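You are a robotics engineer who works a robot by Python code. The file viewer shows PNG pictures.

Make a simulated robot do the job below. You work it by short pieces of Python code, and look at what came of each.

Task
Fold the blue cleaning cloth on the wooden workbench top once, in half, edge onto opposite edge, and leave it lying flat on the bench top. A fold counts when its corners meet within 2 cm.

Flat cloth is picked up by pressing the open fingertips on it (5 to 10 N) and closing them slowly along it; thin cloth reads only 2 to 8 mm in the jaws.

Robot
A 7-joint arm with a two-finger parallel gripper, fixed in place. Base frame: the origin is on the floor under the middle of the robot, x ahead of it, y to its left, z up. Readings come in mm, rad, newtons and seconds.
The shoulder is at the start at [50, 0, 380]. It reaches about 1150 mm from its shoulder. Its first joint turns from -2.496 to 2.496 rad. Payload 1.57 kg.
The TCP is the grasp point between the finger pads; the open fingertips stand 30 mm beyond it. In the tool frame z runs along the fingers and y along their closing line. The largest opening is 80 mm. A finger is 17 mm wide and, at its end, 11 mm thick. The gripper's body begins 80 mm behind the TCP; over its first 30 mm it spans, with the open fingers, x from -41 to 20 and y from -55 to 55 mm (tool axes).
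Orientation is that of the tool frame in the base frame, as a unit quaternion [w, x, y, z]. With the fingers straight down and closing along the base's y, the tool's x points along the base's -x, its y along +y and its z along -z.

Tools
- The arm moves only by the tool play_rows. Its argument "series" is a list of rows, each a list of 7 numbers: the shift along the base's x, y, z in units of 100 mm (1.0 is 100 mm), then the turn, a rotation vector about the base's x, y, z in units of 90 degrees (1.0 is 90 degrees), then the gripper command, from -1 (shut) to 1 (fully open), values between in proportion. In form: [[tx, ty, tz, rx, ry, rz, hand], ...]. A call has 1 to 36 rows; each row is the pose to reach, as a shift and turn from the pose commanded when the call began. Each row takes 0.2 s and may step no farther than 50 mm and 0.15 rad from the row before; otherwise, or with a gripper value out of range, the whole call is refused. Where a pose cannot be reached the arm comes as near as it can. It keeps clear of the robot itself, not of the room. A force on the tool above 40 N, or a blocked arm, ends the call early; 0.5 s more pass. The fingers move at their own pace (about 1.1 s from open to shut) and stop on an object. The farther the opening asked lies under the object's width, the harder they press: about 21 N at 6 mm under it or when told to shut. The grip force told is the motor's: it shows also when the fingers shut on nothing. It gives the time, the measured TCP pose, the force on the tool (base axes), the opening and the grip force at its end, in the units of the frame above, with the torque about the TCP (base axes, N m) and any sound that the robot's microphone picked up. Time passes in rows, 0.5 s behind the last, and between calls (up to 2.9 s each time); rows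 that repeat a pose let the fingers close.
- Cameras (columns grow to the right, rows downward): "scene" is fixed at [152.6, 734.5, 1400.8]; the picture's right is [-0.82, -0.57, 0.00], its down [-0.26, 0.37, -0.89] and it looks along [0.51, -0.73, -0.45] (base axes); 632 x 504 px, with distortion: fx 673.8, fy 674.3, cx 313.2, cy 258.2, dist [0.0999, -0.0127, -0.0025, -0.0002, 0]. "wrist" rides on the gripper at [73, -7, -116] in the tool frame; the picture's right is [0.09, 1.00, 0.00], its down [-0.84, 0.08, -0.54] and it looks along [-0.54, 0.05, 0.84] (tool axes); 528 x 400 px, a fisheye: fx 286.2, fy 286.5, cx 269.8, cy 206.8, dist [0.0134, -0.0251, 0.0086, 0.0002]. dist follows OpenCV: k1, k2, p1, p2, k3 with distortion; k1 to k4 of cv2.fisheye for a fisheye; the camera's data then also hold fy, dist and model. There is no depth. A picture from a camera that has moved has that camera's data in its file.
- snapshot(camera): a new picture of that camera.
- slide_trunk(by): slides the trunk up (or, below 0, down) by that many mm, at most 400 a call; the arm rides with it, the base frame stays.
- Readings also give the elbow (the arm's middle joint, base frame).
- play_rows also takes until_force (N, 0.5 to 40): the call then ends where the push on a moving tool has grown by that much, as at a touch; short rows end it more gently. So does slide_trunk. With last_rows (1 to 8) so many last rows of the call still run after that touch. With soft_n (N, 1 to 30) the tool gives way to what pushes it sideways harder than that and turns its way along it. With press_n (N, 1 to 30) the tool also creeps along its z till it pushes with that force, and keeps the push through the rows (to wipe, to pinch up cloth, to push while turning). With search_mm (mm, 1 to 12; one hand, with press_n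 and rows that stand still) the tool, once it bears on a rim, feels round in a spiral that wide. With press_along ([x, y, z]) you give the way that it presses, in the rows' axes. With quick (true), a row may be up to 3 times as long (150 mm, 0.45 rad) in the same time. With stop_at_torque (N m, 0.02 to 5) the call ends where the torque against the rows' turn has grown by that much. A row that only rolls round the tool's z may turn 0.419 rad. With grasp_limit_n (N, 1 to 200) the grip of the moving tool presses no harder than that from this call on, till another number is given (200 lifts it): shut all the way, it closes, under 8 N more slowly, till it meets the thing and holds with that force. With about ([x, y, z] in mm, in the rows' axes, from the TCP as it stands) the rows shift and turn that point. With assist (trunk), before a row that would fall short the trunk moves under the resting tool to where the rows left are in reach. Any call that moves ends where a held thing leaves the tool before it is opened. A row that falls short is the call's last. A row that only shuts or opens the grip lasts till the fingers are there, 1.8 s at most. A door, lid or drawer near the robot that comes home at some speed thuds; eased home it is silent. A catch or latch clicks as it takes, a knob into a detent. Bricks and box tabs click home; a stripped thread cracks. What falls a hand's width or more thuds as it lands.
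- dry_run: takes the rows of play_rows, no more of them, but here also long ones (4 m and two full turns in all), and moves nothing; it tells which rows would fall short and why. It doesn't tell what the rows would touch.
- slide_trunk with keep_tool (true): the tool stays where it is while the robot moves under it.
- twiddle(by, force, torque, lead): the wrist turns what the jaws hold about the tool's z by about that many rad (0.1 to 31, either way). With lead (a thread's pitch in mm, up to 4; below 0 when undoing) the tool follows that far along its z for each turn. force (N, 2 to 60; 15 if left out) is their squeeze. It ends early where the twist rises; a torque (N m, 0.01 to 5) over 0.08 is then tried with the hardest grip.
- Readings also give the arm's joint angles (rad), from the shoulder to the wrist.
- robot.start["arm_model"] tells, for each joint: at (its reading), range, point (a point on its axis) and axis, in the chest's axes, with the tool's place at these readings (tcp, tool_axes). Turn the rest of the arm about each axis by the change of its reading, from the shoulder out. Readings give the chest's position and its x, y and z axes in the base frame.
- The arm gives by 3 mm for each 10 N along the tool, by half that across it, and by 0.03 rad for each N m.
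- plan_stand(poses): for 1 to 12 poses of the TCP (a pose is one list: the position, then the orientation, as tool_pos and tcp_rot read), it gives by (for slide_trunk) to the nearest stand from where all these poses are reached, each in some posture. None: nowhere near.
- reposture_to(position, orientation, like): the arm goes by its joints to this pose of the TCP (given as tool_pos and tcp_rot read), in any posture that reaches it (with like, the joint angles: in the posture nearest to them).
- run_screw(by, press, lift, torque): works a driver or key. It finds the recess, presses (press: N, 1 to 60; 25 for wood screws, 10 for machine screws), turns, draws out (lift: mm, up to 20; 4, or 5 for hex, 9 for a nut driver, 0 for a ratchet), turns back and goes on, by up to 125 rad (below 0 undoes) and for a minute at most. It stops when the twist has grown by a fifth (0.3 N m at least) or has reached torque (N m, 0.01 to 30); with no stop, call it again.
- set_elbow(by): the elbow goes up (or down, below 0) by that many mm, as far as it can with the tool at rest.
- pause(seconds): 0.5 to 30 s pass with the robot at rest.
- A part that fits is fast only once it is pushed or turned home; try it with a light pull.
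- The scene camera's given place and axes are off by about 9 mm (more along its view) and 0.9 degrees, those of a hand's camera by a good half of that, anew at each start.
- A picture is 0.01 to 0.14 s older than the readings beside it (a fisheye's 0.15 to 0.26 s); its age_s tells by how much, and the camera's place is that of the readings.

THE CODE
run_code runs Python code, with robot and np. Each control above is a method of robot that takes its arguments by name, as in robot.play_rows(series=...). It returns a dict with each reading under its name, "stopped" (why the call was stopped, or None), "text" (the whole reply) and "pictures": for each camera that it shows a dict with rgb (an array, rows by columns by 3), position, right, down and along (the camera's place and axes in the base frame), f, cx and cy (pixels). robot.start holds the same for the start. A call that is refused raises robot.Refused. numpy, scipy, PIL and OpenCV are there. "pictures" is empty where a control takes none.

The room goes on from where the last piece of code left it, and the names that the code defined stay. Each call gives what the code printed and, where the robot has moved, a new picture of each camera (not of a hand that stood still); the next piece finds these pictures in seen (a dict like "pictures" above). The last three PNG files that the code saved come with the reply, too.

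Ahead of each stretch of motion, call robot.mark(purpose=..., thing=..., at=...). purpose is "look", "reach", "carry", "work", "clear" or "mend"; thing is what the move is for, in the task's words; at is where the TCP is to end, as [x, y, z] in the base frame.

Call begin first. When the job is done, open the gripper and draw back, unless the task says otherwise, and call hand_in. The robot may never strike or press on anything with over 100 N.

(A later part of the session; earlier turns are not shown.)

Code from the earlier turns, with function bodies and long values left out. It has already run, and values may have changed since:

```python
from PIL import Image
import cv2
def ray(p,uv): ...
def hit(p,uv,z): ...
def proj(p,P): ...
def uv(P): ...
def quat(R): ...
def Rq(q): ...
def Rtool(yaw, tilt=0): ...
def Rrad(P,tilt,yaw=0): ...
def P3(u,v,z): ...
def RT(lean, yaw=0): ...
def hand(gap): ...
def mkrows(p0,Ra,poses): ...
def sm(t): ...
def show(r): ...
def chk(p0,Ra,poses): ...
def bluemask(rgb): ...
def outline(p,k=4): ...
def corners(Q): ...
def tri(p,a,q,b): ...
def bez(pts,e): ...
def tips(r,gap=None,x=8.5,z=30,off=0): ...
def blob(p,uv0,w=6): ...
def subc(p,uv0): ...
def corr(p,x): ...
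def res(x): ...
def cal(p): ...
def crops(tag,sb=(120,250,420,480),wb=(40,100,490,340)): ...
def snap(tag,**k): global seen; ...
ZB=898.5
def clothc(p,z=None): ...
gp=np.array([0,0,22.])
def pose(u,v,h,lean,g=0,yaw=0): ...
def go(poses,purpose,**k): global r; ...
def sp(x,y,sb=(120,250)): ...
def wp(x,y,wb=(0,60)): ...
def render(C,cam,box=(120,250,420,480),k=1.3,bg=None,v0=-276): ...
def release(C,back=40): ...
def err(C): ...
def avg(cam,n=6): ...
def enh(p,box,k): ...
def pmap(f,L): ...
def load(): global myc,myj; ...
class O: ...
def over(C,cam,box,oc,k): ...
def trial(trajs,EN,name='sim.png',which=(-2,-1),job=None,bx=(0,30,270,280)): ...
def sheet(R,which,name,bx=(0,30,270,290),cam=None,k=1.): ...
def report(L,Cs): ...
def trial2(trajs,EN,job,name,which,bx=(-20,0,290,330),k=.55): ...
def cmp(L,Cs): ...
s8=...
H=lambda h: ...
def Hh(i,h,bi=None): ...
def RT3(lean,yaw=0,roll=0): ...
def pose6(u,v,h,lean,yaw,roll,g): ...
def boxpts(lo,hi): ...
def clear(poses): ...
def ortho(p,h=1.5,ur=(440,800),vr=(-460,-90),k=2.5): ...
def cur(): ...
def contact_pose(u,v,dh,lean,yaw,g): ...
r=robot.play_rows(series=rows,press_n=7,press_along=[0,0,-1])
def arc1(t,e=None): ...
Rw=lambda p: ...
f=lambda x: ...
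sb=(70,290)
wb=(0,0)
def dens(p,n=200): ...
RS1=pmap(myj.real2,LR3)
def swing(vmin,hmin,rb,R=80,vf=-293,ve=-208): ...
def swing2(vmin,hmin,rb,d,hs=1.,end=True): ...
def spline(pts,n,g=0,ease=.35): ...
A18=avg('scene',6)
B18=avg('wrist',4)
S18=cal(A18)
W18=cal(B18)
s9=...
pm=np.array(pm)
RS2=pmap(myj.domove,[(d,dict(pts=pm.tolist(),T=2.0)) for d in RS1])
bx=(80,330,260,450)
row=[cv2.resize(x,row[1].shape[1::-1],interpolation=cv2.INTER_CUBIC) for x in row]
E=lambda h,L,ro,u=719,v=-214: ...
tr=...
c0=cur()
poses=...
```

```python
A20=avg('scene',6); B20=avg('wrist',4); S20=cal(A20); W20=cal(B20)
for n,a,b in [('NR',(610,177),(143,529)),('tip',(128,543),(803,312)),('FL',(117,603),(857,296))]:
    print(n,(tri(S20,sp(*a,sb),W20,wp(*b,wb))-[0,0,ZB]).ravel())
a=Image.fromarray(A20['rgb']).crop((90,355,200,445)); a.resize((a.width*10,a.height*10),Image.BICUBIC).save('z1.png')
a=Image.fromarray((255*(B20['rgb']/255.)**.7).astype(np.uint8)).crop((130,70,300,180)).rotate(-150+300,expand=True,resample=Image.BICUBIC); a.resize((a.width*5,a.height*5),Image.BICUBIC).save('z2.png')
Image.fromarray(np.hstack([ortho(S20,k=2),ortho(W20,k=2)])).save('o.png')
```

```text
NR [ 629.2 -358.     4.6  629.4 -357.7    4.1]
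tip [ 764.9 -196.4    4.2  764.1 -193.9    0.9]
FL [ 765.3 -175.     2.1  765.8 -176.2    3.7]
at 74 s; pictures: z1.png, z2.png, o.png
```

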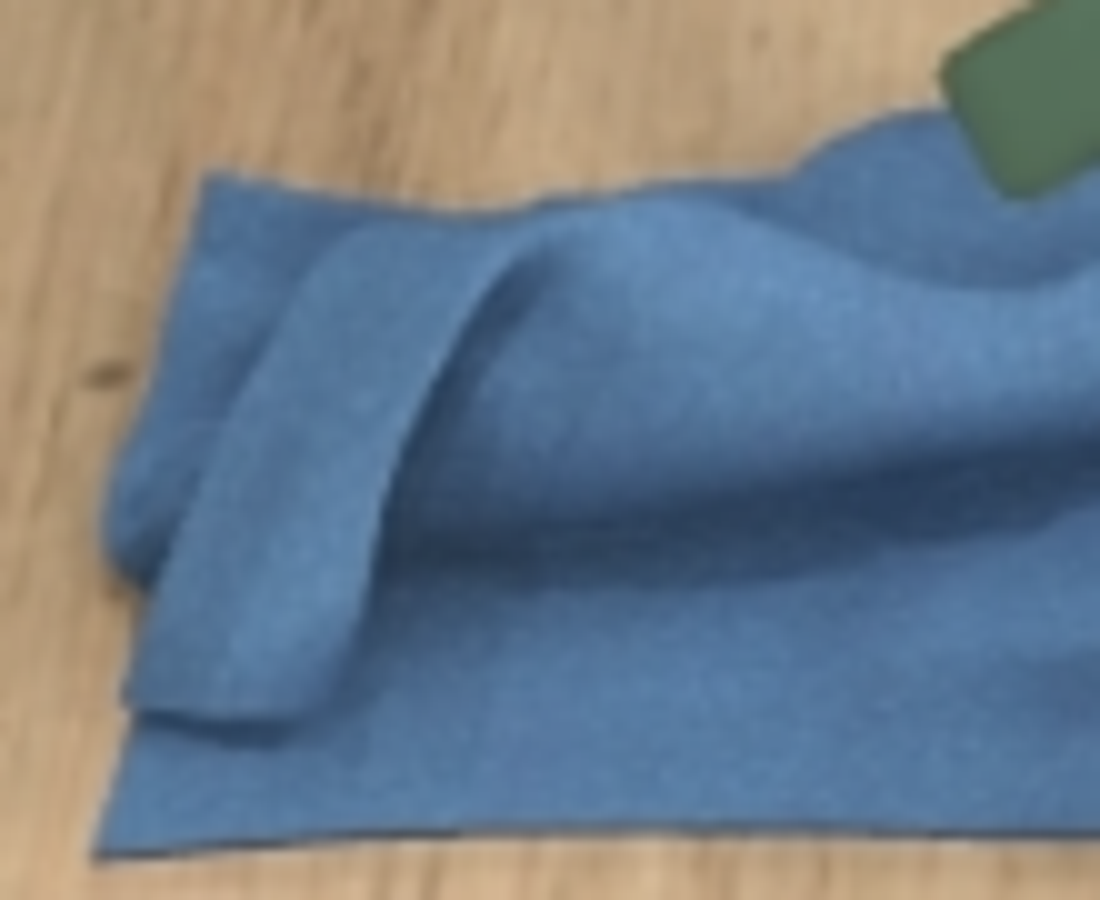

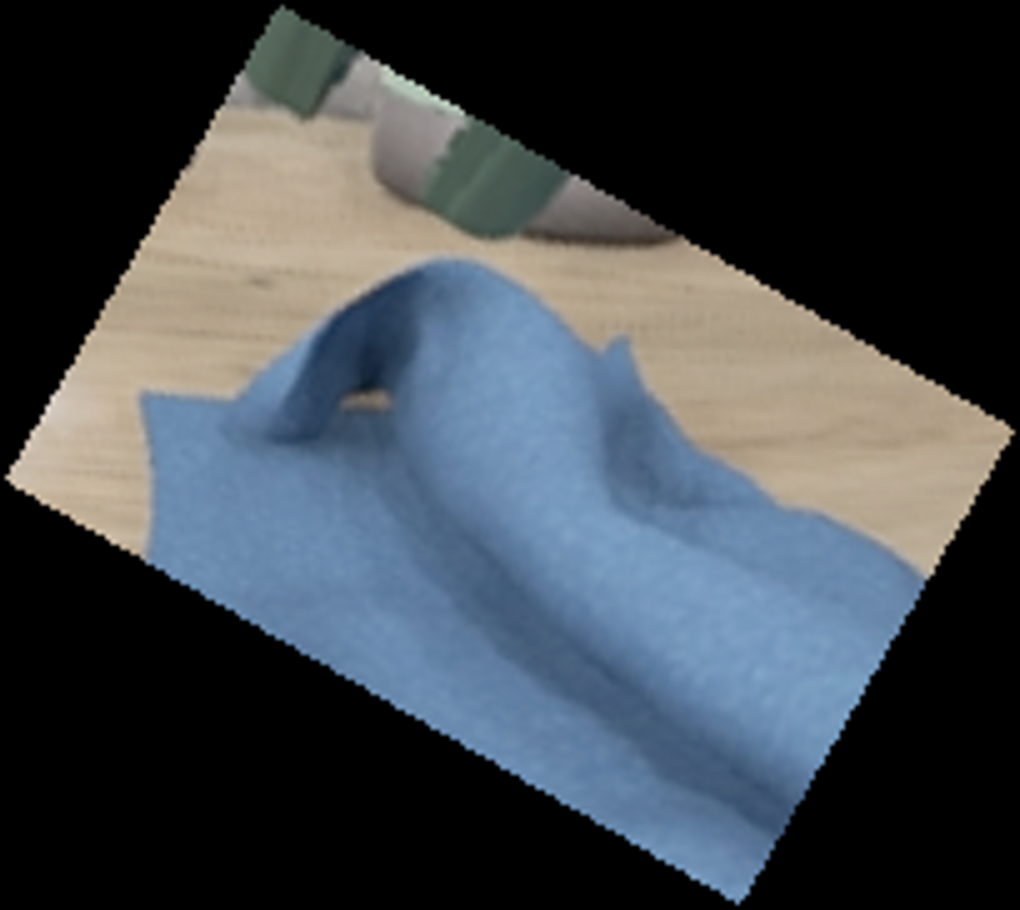

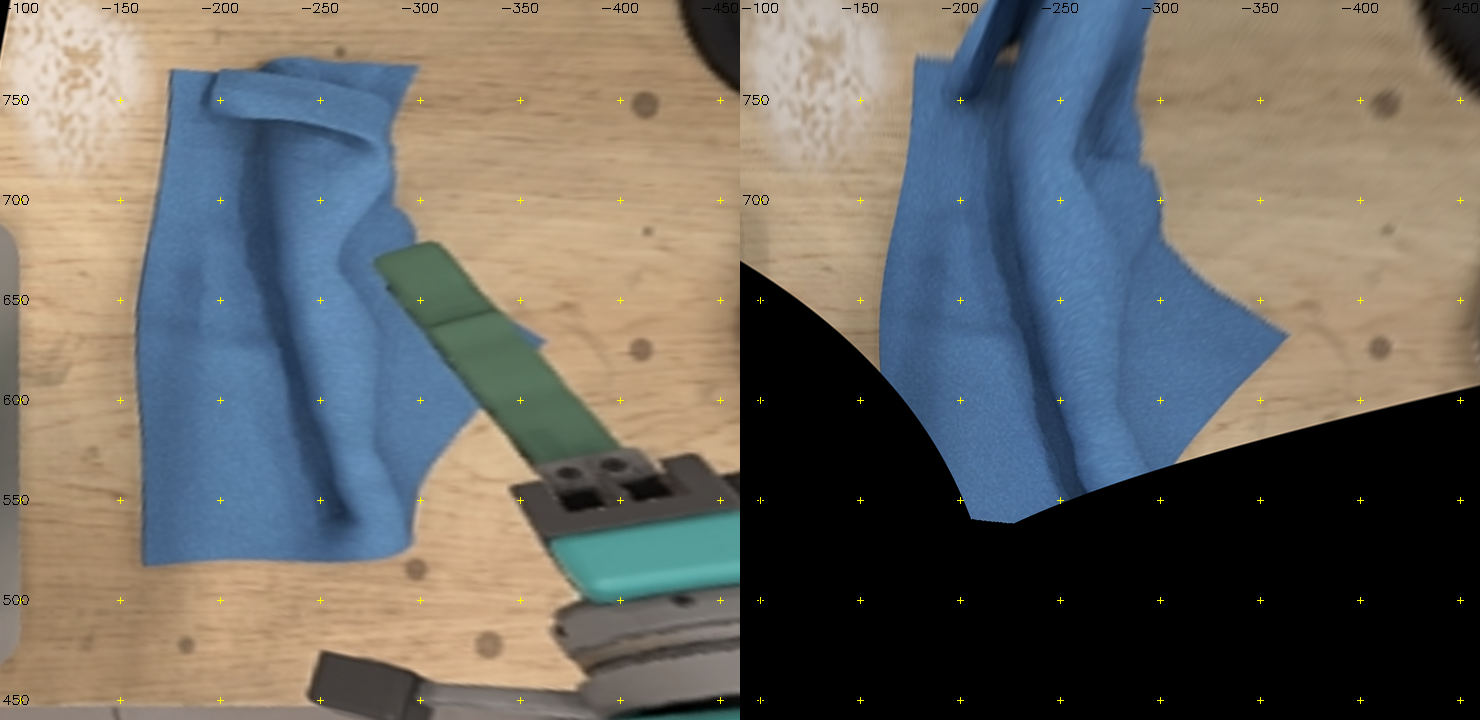

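```python
import inspect
show(r)
D=snap('a')
```

```text
t: 74.4
tool_pos: [579.3, 321.5, 995.4]
tcp_rot: [0.396, -0.058, 0.877, 0.267]
contact_force: [0.4, 0.7, 0.8]
wrist_torque: [-0.02, 0.0, 0.02]
finger_gap: 13.2
grip_force: 0.0
joint angles: [-0.297, 0.04, -0.082, 0.276, 0.468, 0.318, 0.194]
elbow: [194.0, 92.9, 1085.8]
joints allow a turn about the tool's z of: [2.967, -3.491]
trunk travel left (down, up): [-200.0, 10.0]
chest position: [1.4, 1.7, 564.3]
chest axes: [[1.0, 0.0, -0.0009], [0.0, 1.0, -0.0018], [0.0009, 0.0018, 1.0]]
uvz [[ 637.  -182.3  995.4]] stopped None
at 74 s; pictures: s_a.png, w_a.png
```

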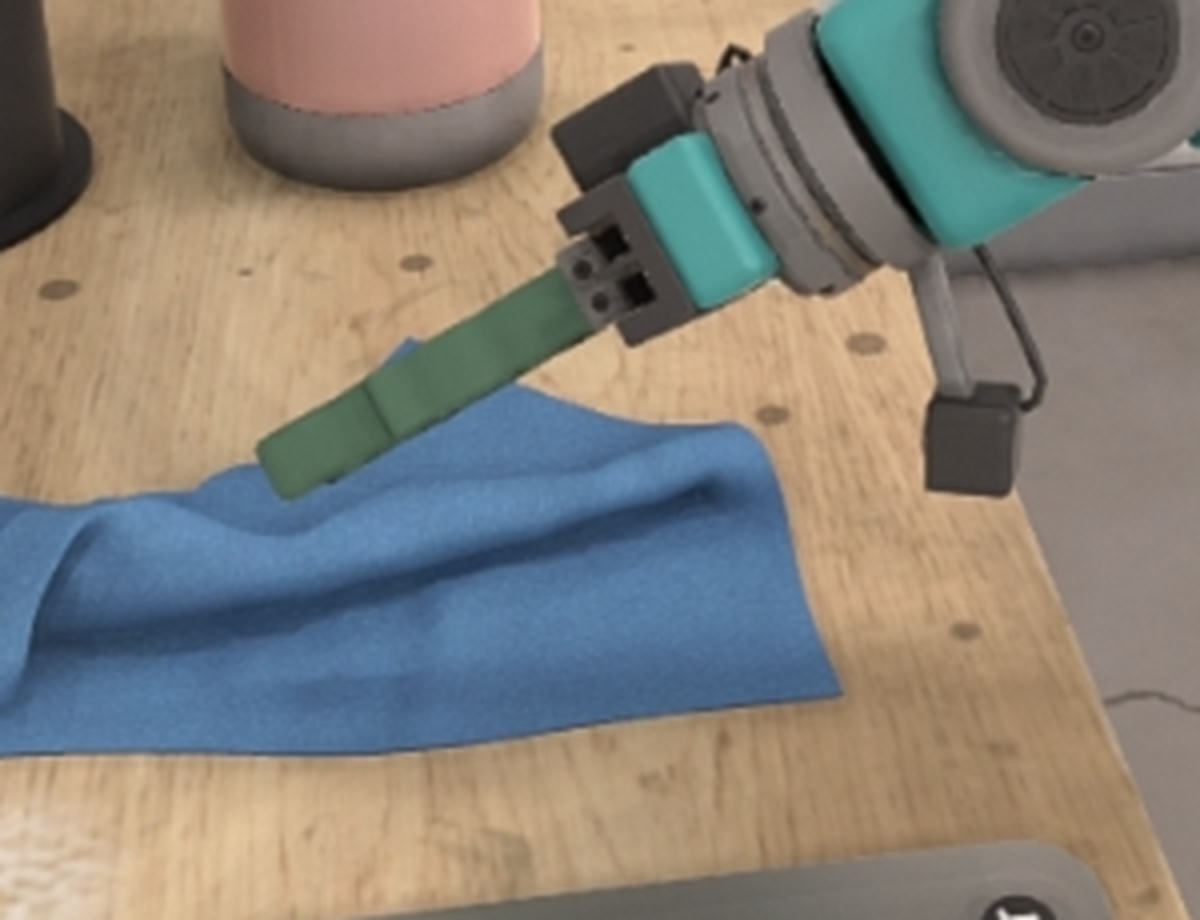

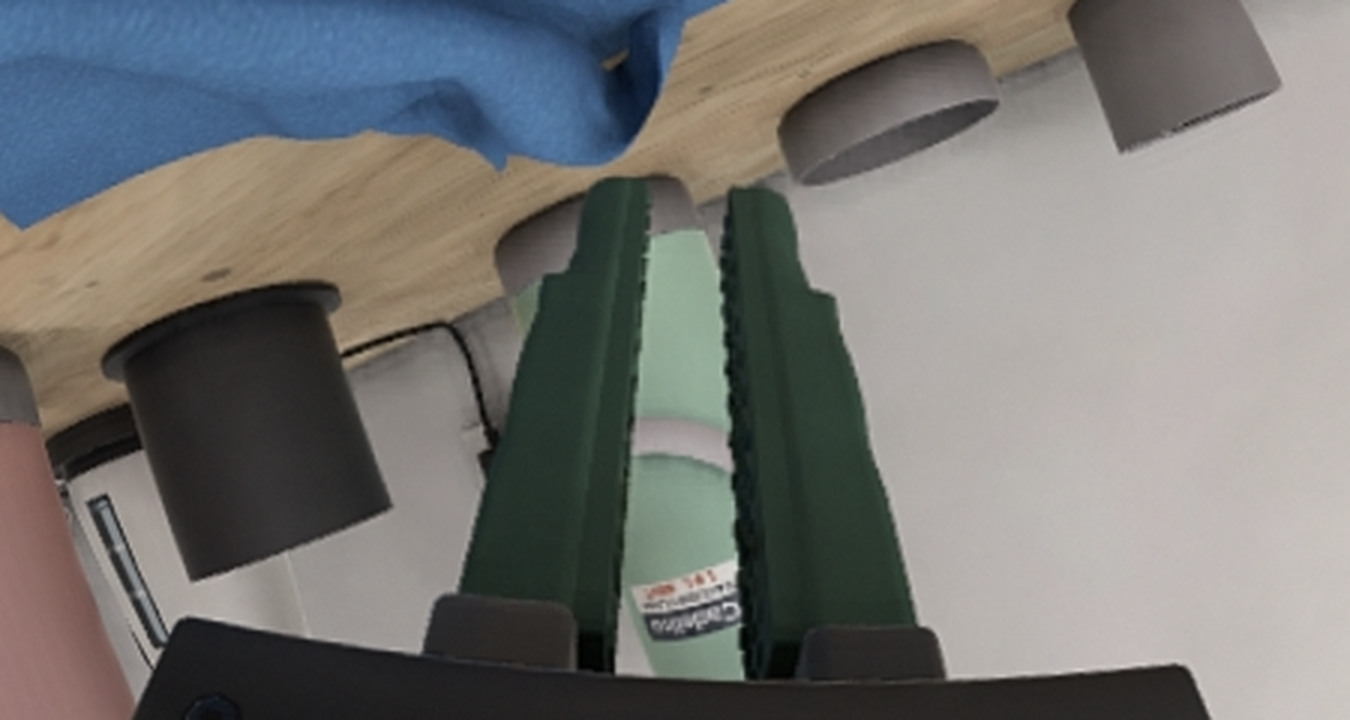

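```python
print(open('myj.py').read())
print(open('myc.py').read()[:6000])
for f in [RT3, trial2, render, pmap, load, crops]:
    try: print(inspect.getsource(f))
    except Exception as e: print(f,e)
from PIL import Image
S=cal(avg('scene',6))
Image.fromarray(ortho(S,ur=(440,830),vr=(-460,-90),k=2.5)).save('o.png')
Image.fromarray(D['scene']['rgb']).resize((1264,1008),Image.LANCZOS).save('full.png')
```

```text
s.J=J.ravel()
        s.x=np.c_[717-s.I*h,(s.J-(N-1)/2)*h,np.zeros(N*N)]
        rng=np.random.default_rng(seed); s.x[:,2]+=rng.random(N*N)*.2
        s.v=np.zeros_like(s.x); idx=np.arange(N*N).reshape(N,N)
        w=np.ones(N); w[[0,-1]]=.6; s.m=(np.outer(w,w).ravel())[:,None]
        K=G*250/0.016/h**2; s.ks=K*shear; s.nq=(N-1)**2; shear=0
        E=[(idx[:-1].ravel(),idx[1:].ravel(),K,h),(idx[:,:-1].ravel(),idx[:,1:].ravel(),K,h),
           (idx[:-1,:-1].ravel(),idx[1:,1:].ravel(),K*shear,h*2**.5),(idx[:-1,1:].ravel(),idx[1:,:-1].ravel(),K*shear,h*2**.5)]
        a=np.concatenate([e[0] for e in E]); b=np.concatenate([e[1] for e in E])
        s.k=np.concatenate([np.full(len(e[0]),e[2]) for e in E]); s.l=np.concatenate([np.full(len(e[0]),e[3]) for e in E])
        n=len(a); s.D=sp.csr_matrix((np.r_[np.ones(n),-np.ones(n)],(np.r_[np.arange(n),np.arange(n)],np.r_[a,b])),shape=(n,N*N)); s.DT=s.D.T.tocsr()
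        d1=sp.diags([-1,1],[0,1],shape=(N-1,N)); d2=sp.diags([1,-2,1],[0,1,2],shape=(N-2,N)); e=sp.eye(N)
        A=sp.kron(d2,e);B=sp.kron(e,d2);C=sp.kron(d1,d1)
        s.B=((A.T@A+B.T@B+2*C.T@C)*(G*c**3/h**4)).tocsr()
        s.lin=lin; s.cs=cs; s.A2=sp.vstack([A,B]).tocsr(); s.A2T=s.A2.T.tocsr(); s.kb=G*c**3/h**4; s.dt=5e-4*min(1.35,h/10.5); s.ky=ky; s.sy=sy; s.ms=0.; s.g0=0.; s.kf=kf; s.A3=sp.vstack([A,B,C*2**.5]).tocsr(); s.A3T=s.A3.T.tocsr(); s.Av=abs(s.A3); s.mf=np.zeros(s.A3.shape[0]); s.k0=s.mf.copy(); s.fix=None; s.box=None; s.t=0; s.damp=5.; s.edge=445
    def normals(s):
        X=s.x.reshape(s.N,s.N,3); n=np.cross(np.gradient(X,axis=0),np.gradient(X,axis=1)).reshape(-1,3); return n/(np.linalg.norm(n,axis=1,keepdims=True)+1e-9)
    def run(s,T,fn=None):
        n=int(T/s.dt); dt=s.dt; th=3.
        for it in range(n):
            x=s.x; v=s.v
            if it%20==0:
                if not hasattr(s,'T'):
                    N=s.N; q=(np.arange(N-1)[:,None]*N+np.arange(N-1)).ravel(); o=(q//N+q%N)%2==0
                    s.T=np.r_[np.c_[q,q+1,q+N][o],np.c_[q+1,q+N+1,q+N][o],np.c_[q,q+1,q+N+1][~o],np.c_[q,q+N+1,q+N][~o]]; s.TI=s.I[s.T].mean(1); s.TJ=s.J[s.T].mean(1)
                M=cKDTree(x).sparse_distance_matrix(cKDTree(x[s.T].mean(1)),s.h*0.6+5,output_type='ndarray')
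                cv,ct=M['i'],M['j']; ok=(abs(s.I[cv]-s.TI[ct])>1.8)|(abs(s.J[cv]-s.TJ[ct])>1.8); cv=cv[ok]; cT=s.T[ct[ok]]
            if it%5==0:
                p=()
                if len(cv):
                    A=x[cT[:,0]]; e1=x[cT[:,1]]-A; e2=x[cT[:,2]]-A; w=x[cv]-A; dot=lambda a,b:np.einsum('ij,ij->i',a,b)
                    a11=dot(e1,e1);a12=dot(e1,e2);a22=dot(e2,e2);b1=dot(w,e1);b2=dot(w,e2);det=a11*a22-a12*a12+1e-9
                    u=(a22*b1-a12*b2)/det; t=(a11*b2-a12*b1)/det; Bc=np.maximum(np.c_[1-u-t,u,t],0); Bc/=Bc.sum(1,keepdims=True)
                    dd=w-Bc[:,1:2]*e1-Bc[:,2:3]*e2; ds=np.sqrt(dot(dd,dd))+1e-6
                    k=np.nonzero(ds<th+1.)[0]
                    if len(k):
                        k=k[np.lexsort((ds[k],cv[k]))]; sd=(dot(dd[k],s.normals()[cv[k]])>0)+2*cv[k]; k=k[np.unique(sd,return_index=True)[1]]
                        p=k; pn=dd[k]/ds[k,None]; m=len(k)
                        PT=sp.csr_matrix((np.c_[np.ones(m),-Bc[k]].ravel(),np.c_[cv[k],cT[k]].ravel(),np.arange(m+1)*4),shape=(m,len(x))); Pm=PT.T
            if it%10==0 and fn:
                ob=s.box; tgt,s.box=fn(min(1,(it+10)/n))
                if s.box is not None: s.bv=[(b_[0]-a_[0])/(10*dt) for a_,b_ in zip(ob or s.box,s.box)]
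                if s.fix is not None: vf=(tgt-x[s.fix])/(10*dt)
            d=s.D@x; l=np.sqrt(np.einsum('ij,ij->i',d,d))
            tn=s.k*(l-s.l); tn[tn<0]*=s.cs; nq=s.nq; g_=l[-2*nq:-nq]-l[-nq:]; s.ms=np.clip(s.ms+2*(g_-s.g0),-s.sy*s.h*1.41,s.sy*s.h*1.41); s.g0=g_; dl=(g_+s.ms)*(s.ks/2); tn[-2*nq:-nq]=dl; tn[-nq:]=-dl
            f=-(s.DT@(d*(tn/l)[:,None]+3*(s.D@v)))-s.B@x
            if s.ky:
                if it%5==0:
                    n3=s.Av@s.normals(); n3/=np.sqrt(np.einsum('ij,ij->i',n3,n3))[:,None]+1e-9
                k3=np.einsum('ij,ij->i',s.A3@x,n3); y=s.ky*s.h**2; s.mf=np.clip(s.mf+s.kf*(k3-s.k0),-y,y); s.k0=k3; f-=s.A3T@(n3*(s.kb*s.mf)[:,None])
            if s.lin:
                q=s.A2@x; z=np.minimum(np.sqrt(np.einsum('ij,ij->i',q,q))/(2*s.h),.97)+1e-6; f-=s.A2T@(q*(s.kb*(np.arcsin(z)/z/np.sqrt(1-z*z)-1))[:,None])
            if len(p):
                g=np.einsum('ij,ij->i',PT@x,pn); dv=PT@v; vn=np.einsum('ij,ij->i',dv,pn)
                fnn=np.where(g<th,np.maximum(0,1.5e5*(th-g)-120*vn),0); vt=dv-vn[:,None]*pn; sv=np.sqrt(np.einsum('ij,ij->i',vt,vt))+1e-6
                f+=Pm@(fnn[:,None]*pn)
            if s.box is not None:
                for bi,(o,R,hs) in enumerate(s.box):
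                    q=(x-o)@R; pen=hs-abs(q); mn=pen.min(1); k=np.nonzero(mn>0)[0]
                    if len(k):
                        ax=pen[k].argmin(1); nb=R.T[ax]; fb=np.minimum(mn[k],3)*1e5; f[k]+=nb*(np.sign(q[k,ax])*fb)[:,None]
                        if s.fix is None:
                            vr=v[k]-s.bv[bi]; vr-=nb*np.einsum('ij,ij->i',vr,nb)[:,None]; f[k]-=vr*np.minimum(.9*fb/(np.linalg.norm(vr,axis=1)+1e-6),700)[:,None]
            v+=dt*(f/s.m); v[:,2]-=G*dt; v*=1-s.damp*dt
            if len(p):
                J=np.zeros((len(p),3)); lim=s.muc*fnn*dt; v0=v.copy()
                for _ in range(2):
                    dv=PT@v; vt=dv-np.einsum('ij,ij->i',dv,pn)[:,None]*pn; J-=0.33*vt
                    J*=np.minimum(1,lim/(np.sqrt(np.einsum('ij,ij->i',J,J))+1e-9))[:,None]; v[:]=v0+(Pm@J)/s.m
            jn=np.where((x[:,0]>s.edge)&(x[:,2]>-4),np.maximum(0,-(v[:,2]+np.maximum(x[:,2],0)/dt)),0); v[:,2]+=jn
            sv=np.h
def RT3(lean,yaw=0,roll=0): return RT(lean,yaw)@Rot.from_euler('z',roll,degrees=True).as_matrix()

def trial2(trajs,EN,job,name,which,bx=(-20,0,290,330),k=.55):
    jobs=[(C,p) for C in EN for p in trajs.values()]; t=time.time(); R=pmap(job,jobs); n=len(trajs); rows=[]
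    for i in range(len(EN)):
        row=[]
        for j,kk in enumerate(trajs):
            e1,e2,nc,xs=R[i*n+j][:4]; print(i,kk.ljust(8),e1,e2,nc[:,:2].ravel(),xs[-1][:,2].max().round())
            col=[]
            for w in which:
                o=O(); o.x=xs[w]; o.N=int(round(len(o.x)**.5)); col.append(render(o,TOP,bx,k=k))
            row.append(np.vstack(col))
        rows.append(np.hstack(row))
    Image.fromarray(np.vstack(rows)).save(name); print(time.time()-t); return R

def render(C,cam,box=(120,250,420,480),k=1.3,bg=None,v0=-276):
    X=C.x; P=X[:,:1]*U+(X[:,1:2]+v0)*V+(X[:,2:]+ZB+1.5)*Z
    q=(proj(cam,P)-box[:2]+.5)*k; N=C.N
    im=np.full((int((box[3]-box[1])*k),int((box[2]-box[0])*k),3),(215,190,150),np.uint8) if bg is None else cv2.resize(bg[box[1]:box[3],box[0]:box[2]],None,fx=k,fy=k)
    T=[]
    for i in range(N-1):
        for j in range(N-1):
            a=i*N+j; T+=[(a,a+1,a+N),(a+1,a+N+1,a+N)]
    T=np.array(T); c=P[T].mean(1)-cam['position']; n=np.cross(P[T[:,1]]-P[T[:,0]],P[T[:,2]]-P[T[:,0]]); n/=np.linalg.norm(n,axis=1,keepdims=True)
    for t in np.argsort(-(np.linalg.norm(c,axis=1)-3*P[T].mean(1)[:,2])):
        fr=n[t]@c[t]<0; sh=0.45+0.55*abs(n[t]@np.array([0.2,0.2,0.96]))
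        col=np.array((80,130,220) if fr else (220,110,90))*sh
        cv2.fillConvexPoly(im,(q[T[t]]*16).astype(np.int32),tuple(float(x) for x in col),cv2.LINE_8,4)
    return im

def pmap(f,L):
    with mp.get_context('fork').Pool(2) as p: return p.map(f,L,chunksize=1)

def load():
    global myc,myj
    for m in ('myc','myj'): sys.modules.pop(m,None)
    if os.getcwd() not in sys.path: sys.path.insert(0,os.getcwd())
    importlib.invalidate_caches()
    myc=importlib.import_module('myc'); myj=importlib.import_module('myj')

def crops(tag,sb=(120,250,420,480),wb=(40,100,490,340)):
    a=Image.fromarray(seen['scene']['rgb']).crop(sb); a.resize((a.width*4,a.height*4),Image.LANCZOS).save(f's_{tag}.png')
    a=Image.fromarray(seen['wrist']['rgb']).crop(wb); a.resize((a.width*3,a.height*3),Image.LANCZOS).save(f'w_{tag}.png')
at 74 s; pictures: o.png, full.png
```

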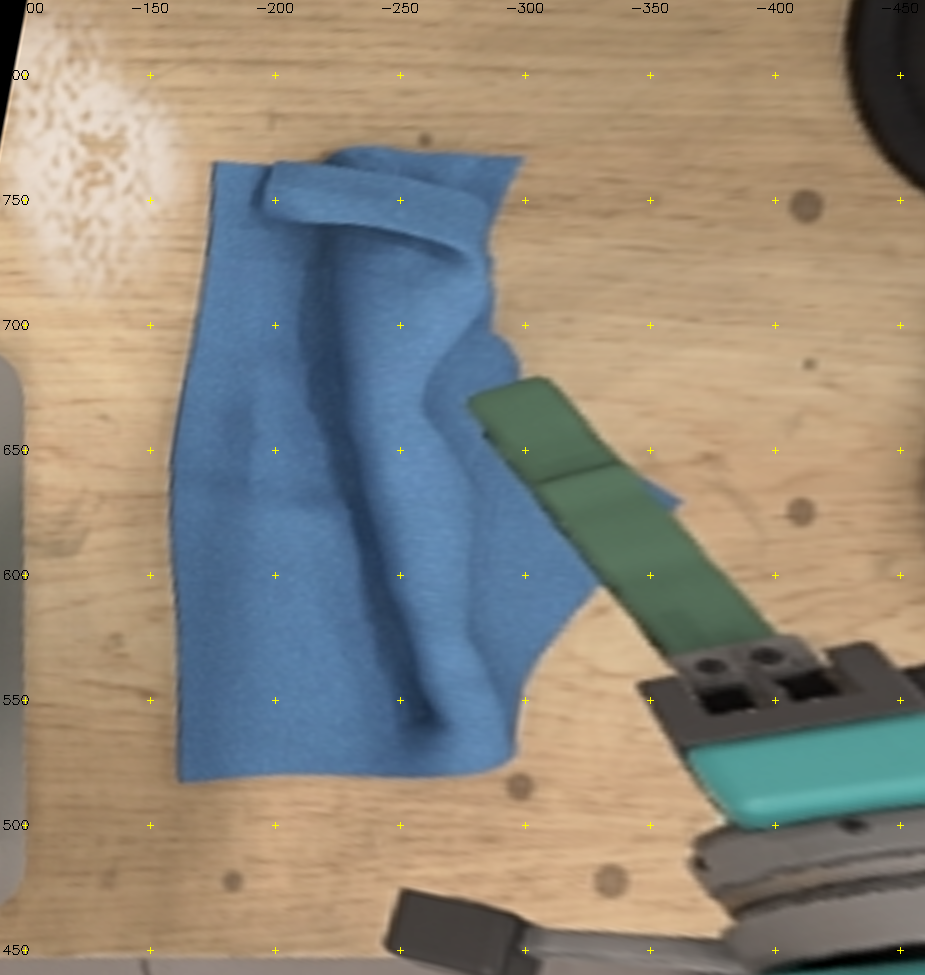

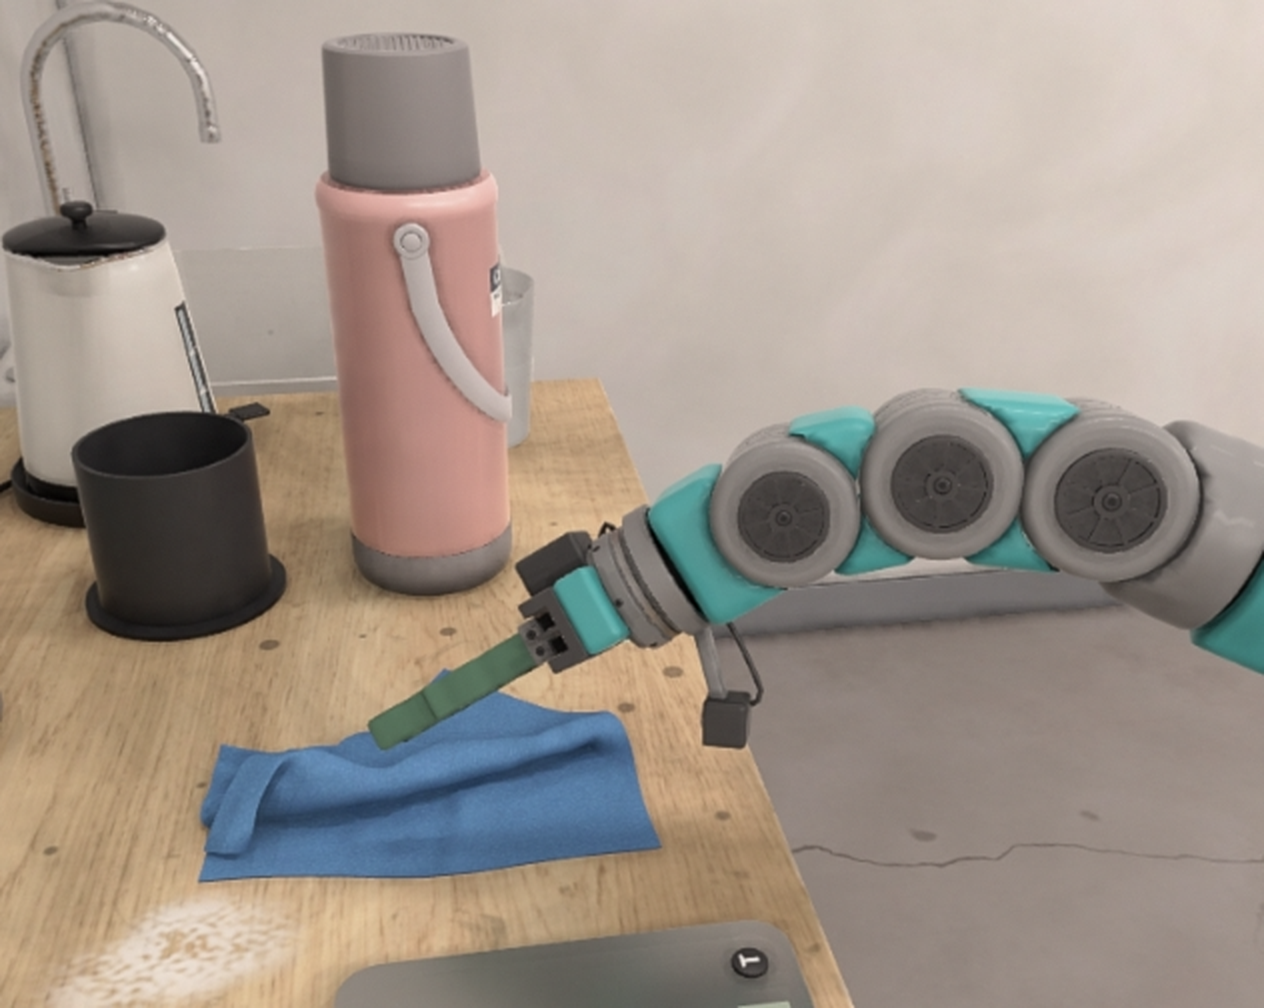

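```python
s=open('myj.py').read(); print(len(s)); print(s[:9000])
a=Image.fromarray(S['rgb']).crop((90,350,190,450)).resize((1000,1000),Image.LANCZOS); a.save('z.png')
```

```text
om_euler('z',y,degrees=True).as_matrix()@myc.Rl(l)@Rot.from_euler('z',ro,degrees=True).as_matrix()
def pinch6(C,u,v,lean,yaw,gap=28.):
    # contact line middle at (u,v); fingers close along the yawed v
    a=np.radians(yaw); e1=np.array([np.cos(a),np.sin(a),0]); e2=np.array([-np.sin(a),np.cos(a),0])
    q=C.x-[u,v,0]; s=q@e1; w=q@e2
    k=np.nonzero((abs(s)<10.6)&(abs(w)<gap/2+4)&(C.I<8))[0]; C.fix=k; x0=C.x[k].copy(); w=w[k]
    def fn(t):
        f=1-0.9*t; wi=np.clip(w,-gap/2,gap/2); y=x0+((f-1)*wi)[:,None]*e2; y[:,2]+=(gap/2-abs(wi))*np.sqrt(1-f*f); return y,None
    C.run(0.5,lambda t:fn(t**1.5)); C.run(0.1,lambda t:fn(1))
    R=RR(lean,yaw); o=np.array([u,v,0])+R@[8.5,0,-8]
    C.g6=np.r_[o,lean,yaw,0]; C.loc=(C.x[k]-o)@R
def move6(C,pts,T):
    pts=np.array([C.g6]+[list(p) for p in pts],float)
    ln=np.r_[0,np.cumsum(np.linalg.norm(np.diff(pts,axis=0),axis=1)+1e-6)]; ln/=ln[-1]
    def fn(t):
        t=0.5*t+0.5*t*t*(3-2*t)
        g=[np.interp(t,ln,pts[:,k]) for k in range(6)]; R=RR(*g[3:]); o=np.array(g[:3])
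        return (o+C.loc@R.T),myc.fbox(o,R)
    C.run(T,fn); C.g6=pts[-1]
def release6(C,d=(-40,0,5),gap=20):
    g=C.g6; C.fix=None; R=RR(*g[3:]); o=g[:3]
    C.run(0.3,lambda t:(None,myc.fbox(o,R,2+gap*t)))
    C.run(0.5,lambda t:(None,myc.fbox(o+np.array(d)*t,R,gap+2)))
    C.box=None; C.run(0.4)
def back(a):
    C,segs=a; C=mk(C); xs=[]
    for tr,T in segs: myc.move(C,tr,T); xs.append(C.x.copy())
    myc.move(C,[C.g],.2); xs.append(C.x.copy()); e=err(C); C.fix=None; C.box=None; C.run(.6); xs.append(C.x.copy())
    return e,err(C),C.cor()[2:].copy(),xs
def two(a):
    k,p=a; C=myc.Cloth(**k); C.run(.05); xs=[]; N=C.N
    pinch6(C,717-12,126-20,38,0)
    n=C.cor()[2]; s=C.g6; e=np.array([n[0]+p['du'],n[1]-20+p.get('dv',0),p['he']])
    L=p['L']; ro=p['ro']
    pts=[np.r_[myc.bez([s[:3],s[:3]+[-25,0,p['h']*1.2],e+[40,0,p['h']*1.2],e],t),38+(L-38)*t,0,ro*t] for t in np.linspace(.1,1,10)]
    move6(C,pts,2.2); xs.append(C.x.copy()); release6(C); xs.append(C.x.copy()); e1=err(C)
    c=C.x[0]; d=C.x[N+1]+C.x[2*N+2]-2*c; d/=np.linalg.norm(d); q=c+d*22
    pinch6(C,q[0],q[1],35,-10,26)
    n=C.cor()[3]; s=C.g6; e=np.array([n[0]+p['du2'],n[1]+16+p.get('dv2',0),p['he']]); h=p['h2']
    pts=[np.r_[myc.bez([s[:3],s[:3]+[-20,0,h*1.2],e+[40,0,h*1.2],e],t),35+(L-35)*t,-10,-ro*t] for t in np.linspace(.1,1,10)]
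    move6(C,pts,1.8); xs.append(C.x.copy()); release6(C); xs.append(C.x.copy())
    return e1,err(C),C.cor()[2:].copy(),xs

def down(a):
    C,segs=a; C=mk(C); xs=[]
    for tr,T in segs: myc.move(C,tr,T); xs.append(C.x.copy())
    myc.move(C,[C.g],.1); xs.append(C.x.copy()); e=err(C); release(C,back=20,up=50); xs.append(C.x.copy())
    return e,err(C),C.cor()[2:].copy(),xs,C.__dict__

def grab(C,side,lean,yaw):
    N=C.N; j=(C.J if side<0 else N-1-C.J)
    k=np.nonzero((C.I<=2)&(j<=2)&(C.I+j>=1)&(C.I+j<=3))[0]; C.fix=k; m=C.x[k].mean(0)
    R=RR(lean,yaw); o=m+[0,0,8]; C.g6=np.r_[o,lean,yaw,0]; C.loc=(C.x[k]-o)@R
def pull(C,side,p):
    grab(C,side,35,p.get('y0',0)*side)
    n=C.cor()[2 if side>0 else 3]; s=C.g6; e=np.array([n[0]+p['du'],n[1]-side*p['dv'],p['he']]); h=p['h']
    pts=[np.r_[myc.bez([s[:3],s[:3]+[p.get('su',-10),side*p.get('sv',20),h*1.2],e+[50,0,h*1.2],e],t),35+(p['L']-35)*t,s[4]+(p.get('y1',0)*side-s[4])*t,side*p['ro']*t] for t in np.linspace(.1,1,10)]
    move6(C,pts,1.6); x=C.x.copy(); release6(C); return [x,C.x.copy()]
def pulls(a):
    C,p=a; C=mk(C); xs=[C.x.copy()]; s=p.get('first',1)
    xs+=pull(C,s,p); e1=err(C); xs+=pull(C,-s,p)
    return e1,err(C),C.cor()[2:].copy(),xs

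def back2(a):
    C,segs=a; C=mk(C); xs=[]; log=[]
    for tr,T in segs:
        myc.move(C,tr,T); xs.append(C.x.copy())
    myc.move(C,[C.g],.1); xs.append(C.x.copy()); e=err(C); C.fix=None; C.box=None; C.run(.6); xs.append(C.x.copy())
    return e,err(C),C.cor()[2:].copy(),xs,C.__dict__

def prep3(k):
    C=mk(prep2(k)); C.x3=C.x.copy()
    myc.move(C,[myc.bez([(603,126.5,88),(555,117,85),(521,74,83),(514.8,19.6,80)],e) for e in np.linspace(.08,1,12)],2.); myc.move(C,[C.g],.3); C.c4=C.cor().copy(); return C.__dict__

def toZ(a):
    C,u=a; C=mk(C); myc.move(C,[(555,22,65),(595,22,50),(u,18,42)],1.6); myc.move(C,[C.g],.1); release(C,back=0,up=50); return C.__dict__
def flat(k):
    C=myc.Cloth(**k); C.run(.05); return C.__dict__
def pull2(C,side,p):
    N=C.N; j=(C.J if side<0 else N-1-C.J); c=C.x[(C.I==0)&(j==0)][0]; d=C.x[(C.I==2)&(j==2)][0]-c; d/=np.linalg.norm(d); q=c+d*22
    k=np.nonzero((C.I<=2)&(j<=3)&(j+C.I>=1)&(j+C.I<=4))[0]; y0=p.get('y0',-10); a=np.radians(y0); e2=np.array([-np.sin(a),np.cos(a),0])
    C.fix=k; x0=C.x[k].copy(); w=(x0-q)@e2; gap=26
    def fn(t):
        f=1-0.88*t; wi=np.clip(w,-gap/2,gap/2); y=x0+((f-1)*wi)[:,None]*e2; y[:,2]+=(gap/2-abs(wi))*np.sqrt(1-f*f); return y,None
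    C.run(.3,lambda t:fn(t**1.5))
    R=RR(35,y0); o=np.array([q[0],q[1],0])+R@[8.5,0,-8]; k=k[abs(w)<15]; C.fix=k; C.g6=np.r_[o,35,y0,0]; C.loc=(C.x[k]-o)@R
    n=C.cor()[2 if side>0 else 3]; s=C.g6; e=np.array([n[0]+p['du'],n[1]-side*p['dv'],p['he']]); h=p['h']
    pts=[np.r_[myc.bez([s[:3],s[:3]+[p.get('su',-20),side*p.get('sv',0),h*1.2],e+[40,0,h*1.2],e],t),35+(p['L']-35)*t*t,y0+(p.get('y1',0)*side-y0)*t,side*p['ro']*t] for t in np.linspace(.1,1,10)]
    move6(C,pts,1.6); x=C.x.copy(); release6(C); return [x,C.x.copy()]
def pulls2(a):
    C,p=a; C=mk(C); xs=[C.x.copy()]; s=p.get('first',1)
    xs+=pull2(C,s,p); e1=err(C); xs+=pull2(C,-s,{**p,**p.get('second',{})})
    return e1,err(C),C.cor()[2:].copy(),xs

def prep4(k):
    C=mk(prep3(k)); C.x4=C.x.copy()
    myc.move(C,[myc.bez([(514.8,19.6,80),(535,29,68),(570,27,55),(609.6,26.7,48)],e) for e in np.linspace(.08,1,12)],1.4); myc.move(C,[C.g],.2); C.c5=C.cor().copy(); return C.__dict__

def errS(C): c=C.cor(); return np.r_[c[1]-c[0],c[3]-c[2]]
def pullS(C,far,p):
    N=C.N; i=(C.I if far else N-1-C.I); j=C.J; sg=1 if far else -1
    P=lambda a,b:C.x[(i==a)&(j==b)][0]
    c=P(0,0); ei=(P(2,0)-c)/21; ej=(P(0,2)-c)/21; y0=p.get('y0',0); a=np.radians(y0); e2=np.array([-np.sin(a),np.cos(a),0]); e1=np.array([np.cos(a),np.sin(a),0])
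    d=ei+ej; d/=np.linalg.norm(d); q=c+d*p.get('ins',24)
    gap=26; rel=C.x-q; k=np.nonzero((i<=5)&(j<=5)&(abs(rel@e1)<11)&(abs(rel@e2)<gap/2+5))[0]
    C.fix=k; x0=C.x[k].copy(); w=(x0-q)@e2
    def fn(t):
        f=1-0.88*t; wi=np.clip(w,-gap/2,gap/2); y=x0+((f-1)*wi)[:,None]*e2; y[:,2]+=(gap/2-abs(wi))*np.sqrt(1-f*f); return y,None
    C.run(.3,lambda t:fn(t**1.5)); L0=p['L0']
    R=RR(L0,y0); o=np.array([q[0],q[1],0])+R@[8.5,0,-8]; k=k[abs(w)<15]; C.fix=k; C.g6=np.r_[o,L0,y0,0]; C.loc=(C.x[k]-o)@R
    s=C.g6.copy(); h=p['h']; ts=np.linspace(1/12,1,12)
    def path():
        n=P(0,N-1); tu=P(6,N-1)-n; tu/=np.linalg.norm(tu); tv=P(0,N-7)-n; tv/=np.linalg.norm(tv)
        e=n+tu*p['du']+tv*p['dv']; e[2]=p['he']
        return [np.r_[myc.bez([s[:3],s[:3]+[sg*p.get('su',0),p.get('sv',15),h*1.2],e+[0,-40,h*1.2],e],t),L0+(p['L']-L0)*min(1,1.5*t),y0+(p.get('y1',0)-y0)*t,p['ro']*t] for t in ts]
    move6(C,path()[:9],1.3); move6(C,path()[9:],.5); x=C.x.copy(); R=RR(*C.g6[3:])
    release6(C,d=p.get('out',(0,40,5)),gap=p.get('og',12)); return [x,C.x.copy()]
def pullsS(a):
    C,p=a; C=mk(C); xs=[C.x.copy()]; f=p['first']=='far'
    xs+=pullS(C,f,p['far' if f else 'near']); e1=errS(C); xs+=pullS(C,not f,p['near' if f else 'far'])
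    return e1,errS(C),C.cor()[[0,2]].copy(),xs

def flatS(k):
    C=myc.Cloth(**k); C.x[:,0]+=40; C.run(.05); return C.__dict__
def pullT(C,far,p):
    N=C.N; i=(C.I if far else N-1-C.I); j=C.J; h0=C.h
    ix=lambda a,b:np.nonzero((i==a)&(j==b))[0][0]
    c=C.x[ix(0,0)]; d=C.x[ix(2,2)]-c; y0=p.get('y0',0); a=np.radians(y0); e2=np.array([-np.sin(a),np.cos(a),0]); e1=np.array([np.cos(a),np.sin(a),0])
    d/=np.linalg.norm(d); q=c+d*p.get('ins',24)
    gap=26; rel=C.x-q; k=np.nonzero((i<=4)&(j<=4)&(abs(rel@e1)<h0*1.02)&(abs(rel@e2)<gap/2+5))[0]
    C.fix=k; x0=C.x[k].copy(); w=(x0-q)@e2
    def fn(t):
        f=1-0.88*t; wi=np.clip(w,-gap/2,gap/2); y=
at 74 s; pictures: z.png
```

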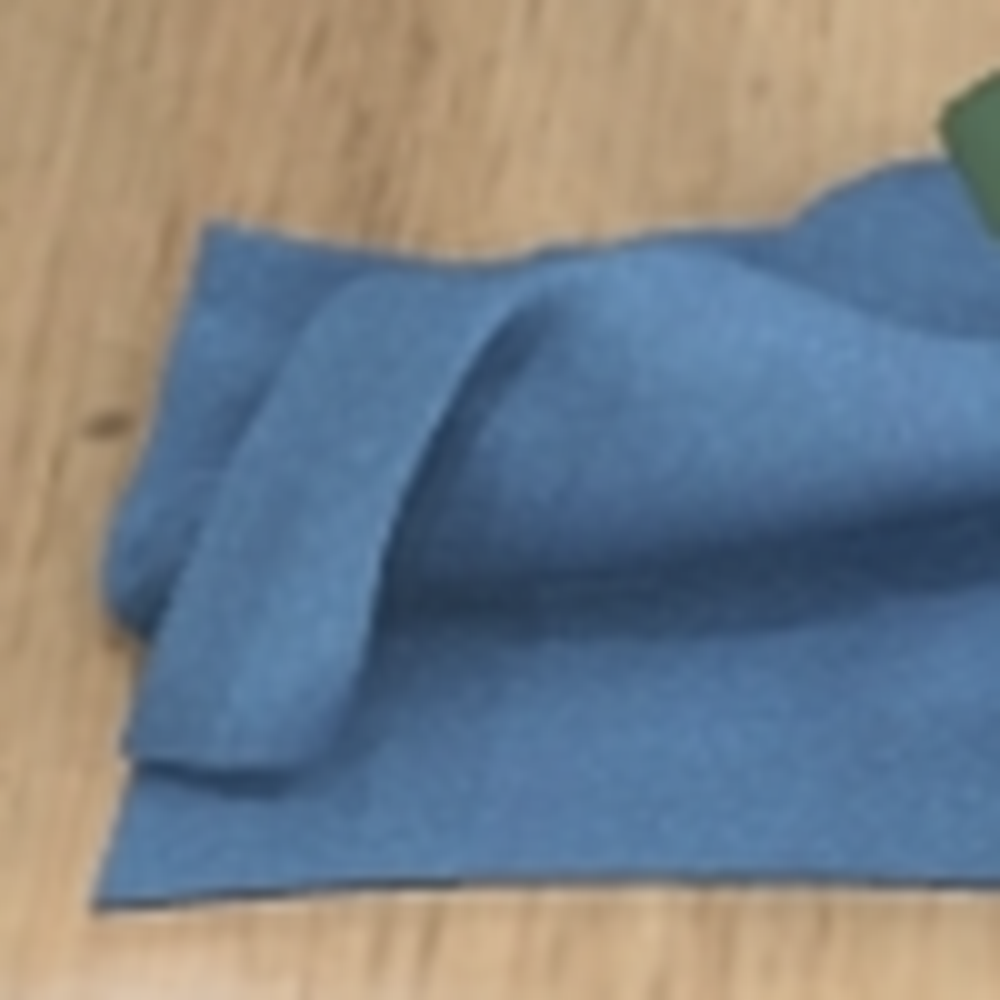

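```python
print(cur())
for L in (50,55,60,63):
  for y in (0,5,10,15,20):
    print(L,y,end=' '); clear([contact_pose(627,-332,0,L,y,28)])
P,R,g=contact_pose(627,-332,35,55,10,28); e=uv(P+R@gp)[0]-[0,0,ZB]; print(e)
c=cur()
poses=spline([(*c,57,-7,-150),(642,-245,88,56,0,-85),(630,-310,68,55,7,-25),(*e,55,10,0)],24,g=28)
clear(poses); p0=np.array(r['tool_pos']); Ra=Rq(r['tcp_rot']); chk(p0,Ra,poses); print(robot.dry_run(series=mkrows(p0,Ra,poses))['text'])
```

```text
[ 655.3 -184.6   84.9]
50 0 room {'flask': (88, 'body'), 'pot': (179, 'fing'), 'bench': (34, 'fing'), 'scale': (189, 'wrist')}
50 5 room {'flask': (79, 'body'), 'pot': (176, 'fing'), 'bench': (34, 'fing'), 'scale': (195, 'body')}
50 10 room {'flask': (70, 'body'), 'pot': (172, 'fing'), 'bench': (34, 'fing'), 'scale': (201, 'body')}
50 15 room {'flask': (61, 'body'), 'pot': (169, 'fing'), 'bench': (34, 'fing'), 'scale': (208, 'body')}
50 20 room {'flask': (53, 'body'), 'pot': (165, 'fing'), 'bench': (34, 'fing'), 'scale': (215, 'body')}
55 0 room {'flask': (95, 'body'), 'pot': (183, 'fing'), 'bench': (30, 'fing'), 'scale': (189, 'wrist')}
55 5 room {'flask': (87, 'body'), 'pot': (179, 'fing'), 'bench': (30, 'fing'), 'scale': (196, 'body')}
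55 10 room {'flask': (79, 'body'), 'pot': (175, 'fing'), 'bench': (30, 'fing'), 'scale': (203, 'body')}
55 15 room {'flask': (72, 'body'), 'pot': (171, 'fing'), 'bench': (30, 'fing'), 'scale': (210, 'body')}
55 20 room {'flask': (63, 'body'), 'pot': (168, 'fing'), 'bench': (30, 'fing'), 'scale': (218, 'body')}
60 0 room {'flask': (98, 'body'), 'pot': (186, 'fing'), 'bench': (27, 'fing'), 'scale': (189, 'wrist')}
60 5 room {'flask': (90, 'body'), 'pot': (182, 'fing'), 'bench': (27, 'fing'), 'scale': (196, 'body')}
60 10 room {'flask': (81, 'body'), 'pot': (178, 'fing'), 'bench': (27, 'fing'), 'scale': (204, 'body')}
60 15 room {'flask': (73, 'body'), 'pot': (174, 'fing'), 'bench': (27, 'fing'), 'scale': (212, 'body')}
60 20 room {'flask': (65, 'body'), 'pot': (170, 'fing'), 'bench': (27, 'fing'), 'scale': (220, 'body')}
63 0 room {'flask': (100, 'body'), 'pot': (187, 'fing'), 'bench': (23, 'body'), 'scale': (189, 'wrist')}
63 5 room {'flask': (92, 'body'), 'pot': (184, 'fing'), 'bench': (23, 'body'), 'scale': (197, 'body')}
63 10 room {'flask': (83, 'body'), 'pot': (180, 'fing'), 'bench': (23, 'body'), 'scale': (205, 'body')}
63 15 room {'flask': (74, 'body'), 'pot': (175, 'fing'), 'bench': (23, 'body'), 'scale': (213, 'body')}
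63 20 room {'flask': (66, 'body'), 'pot': (171, 'fing'), 'bench': (23, 'body'), 'scale': (221, 'body')}
[ 625.3 -332.3   48.6]
room {'flask': (65, 'body'), 'pot': (175, 'fing'), 'bench': (65, 'fing'), 'scale': (69, 'cam')}
max step 8.631968011775376 0.12033878127600227
every row is in reach
at 74 s; pictures: scene, wrist
```

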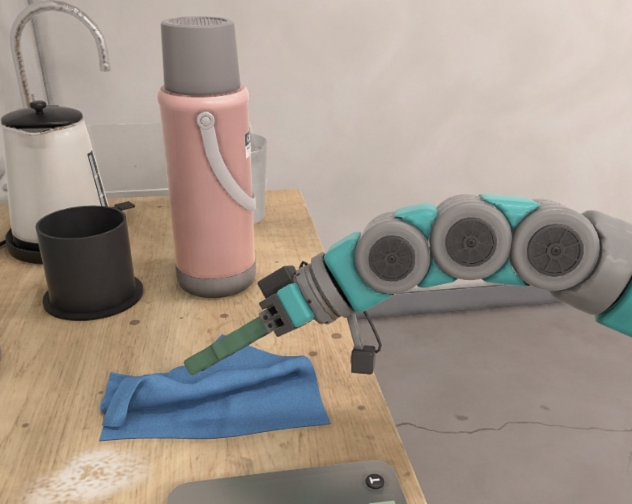

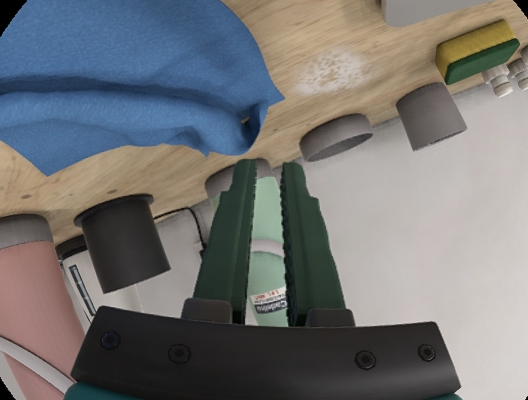

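```python
P,R,g=contact_pose(627,-332,40,60,10,28); e=uv(P+R@gp)[0]-[0,0,ZB]; print(e)
c=cur()
poses=spline([(*c,57,-7,-150),(642,-245,90,58,0,-85),(630,-310,72,60,7,-25),(*e,60,10,0)],21,g=28)
if clear(poses)>10: go(poses,'reach')
D=snap('b',sb=(70,290,370,470),wb=(40,0,490,300))
```

```text
[ 624.4 -332.5   53.4]
room {'flask': (67, 'body'), 'pot': (178, 'fing'), 'bench': (67, 'fing'), 'scale': (69, 'cam')}
max step 9.860026735037607 0.13806947908221476
t: 79.1
tool_pos: [667.6, 190.0, 965.4]
tcp_rot: [-0.228, 0.769, 0.401, 0.443]
contact_force: [-0.3, -0.8, -0.2]
wrist_torque: [0.02, 0.03, 0.03]
finger_gap: 28.1
grip_force: 0.1
joint angles: [-0.002, 0.115, 0.028, 0.234, 0.806, 0.419, 2.135]
elbow: [302.9, -15.4, 1054.5]
joints allow a turn about the tool's z of: [0.873, -5.236]
trunk travel left (down, up): [-200.0, 10.0]
chest position: [1.8, 1.3, 564.3]
chest axes: [[1.0, 0.0, -0.0015], [0.0, 1.0, -0.0011], [0.0015, 0.0011, 1.0]]
uvz [[ 606.4 -337.7  965.4]] stopped None
grip pt [[ 625.1 -334.5   55.8]]
at 79 s; pictures: scene, wrist, s_b.png, w_b.png
```

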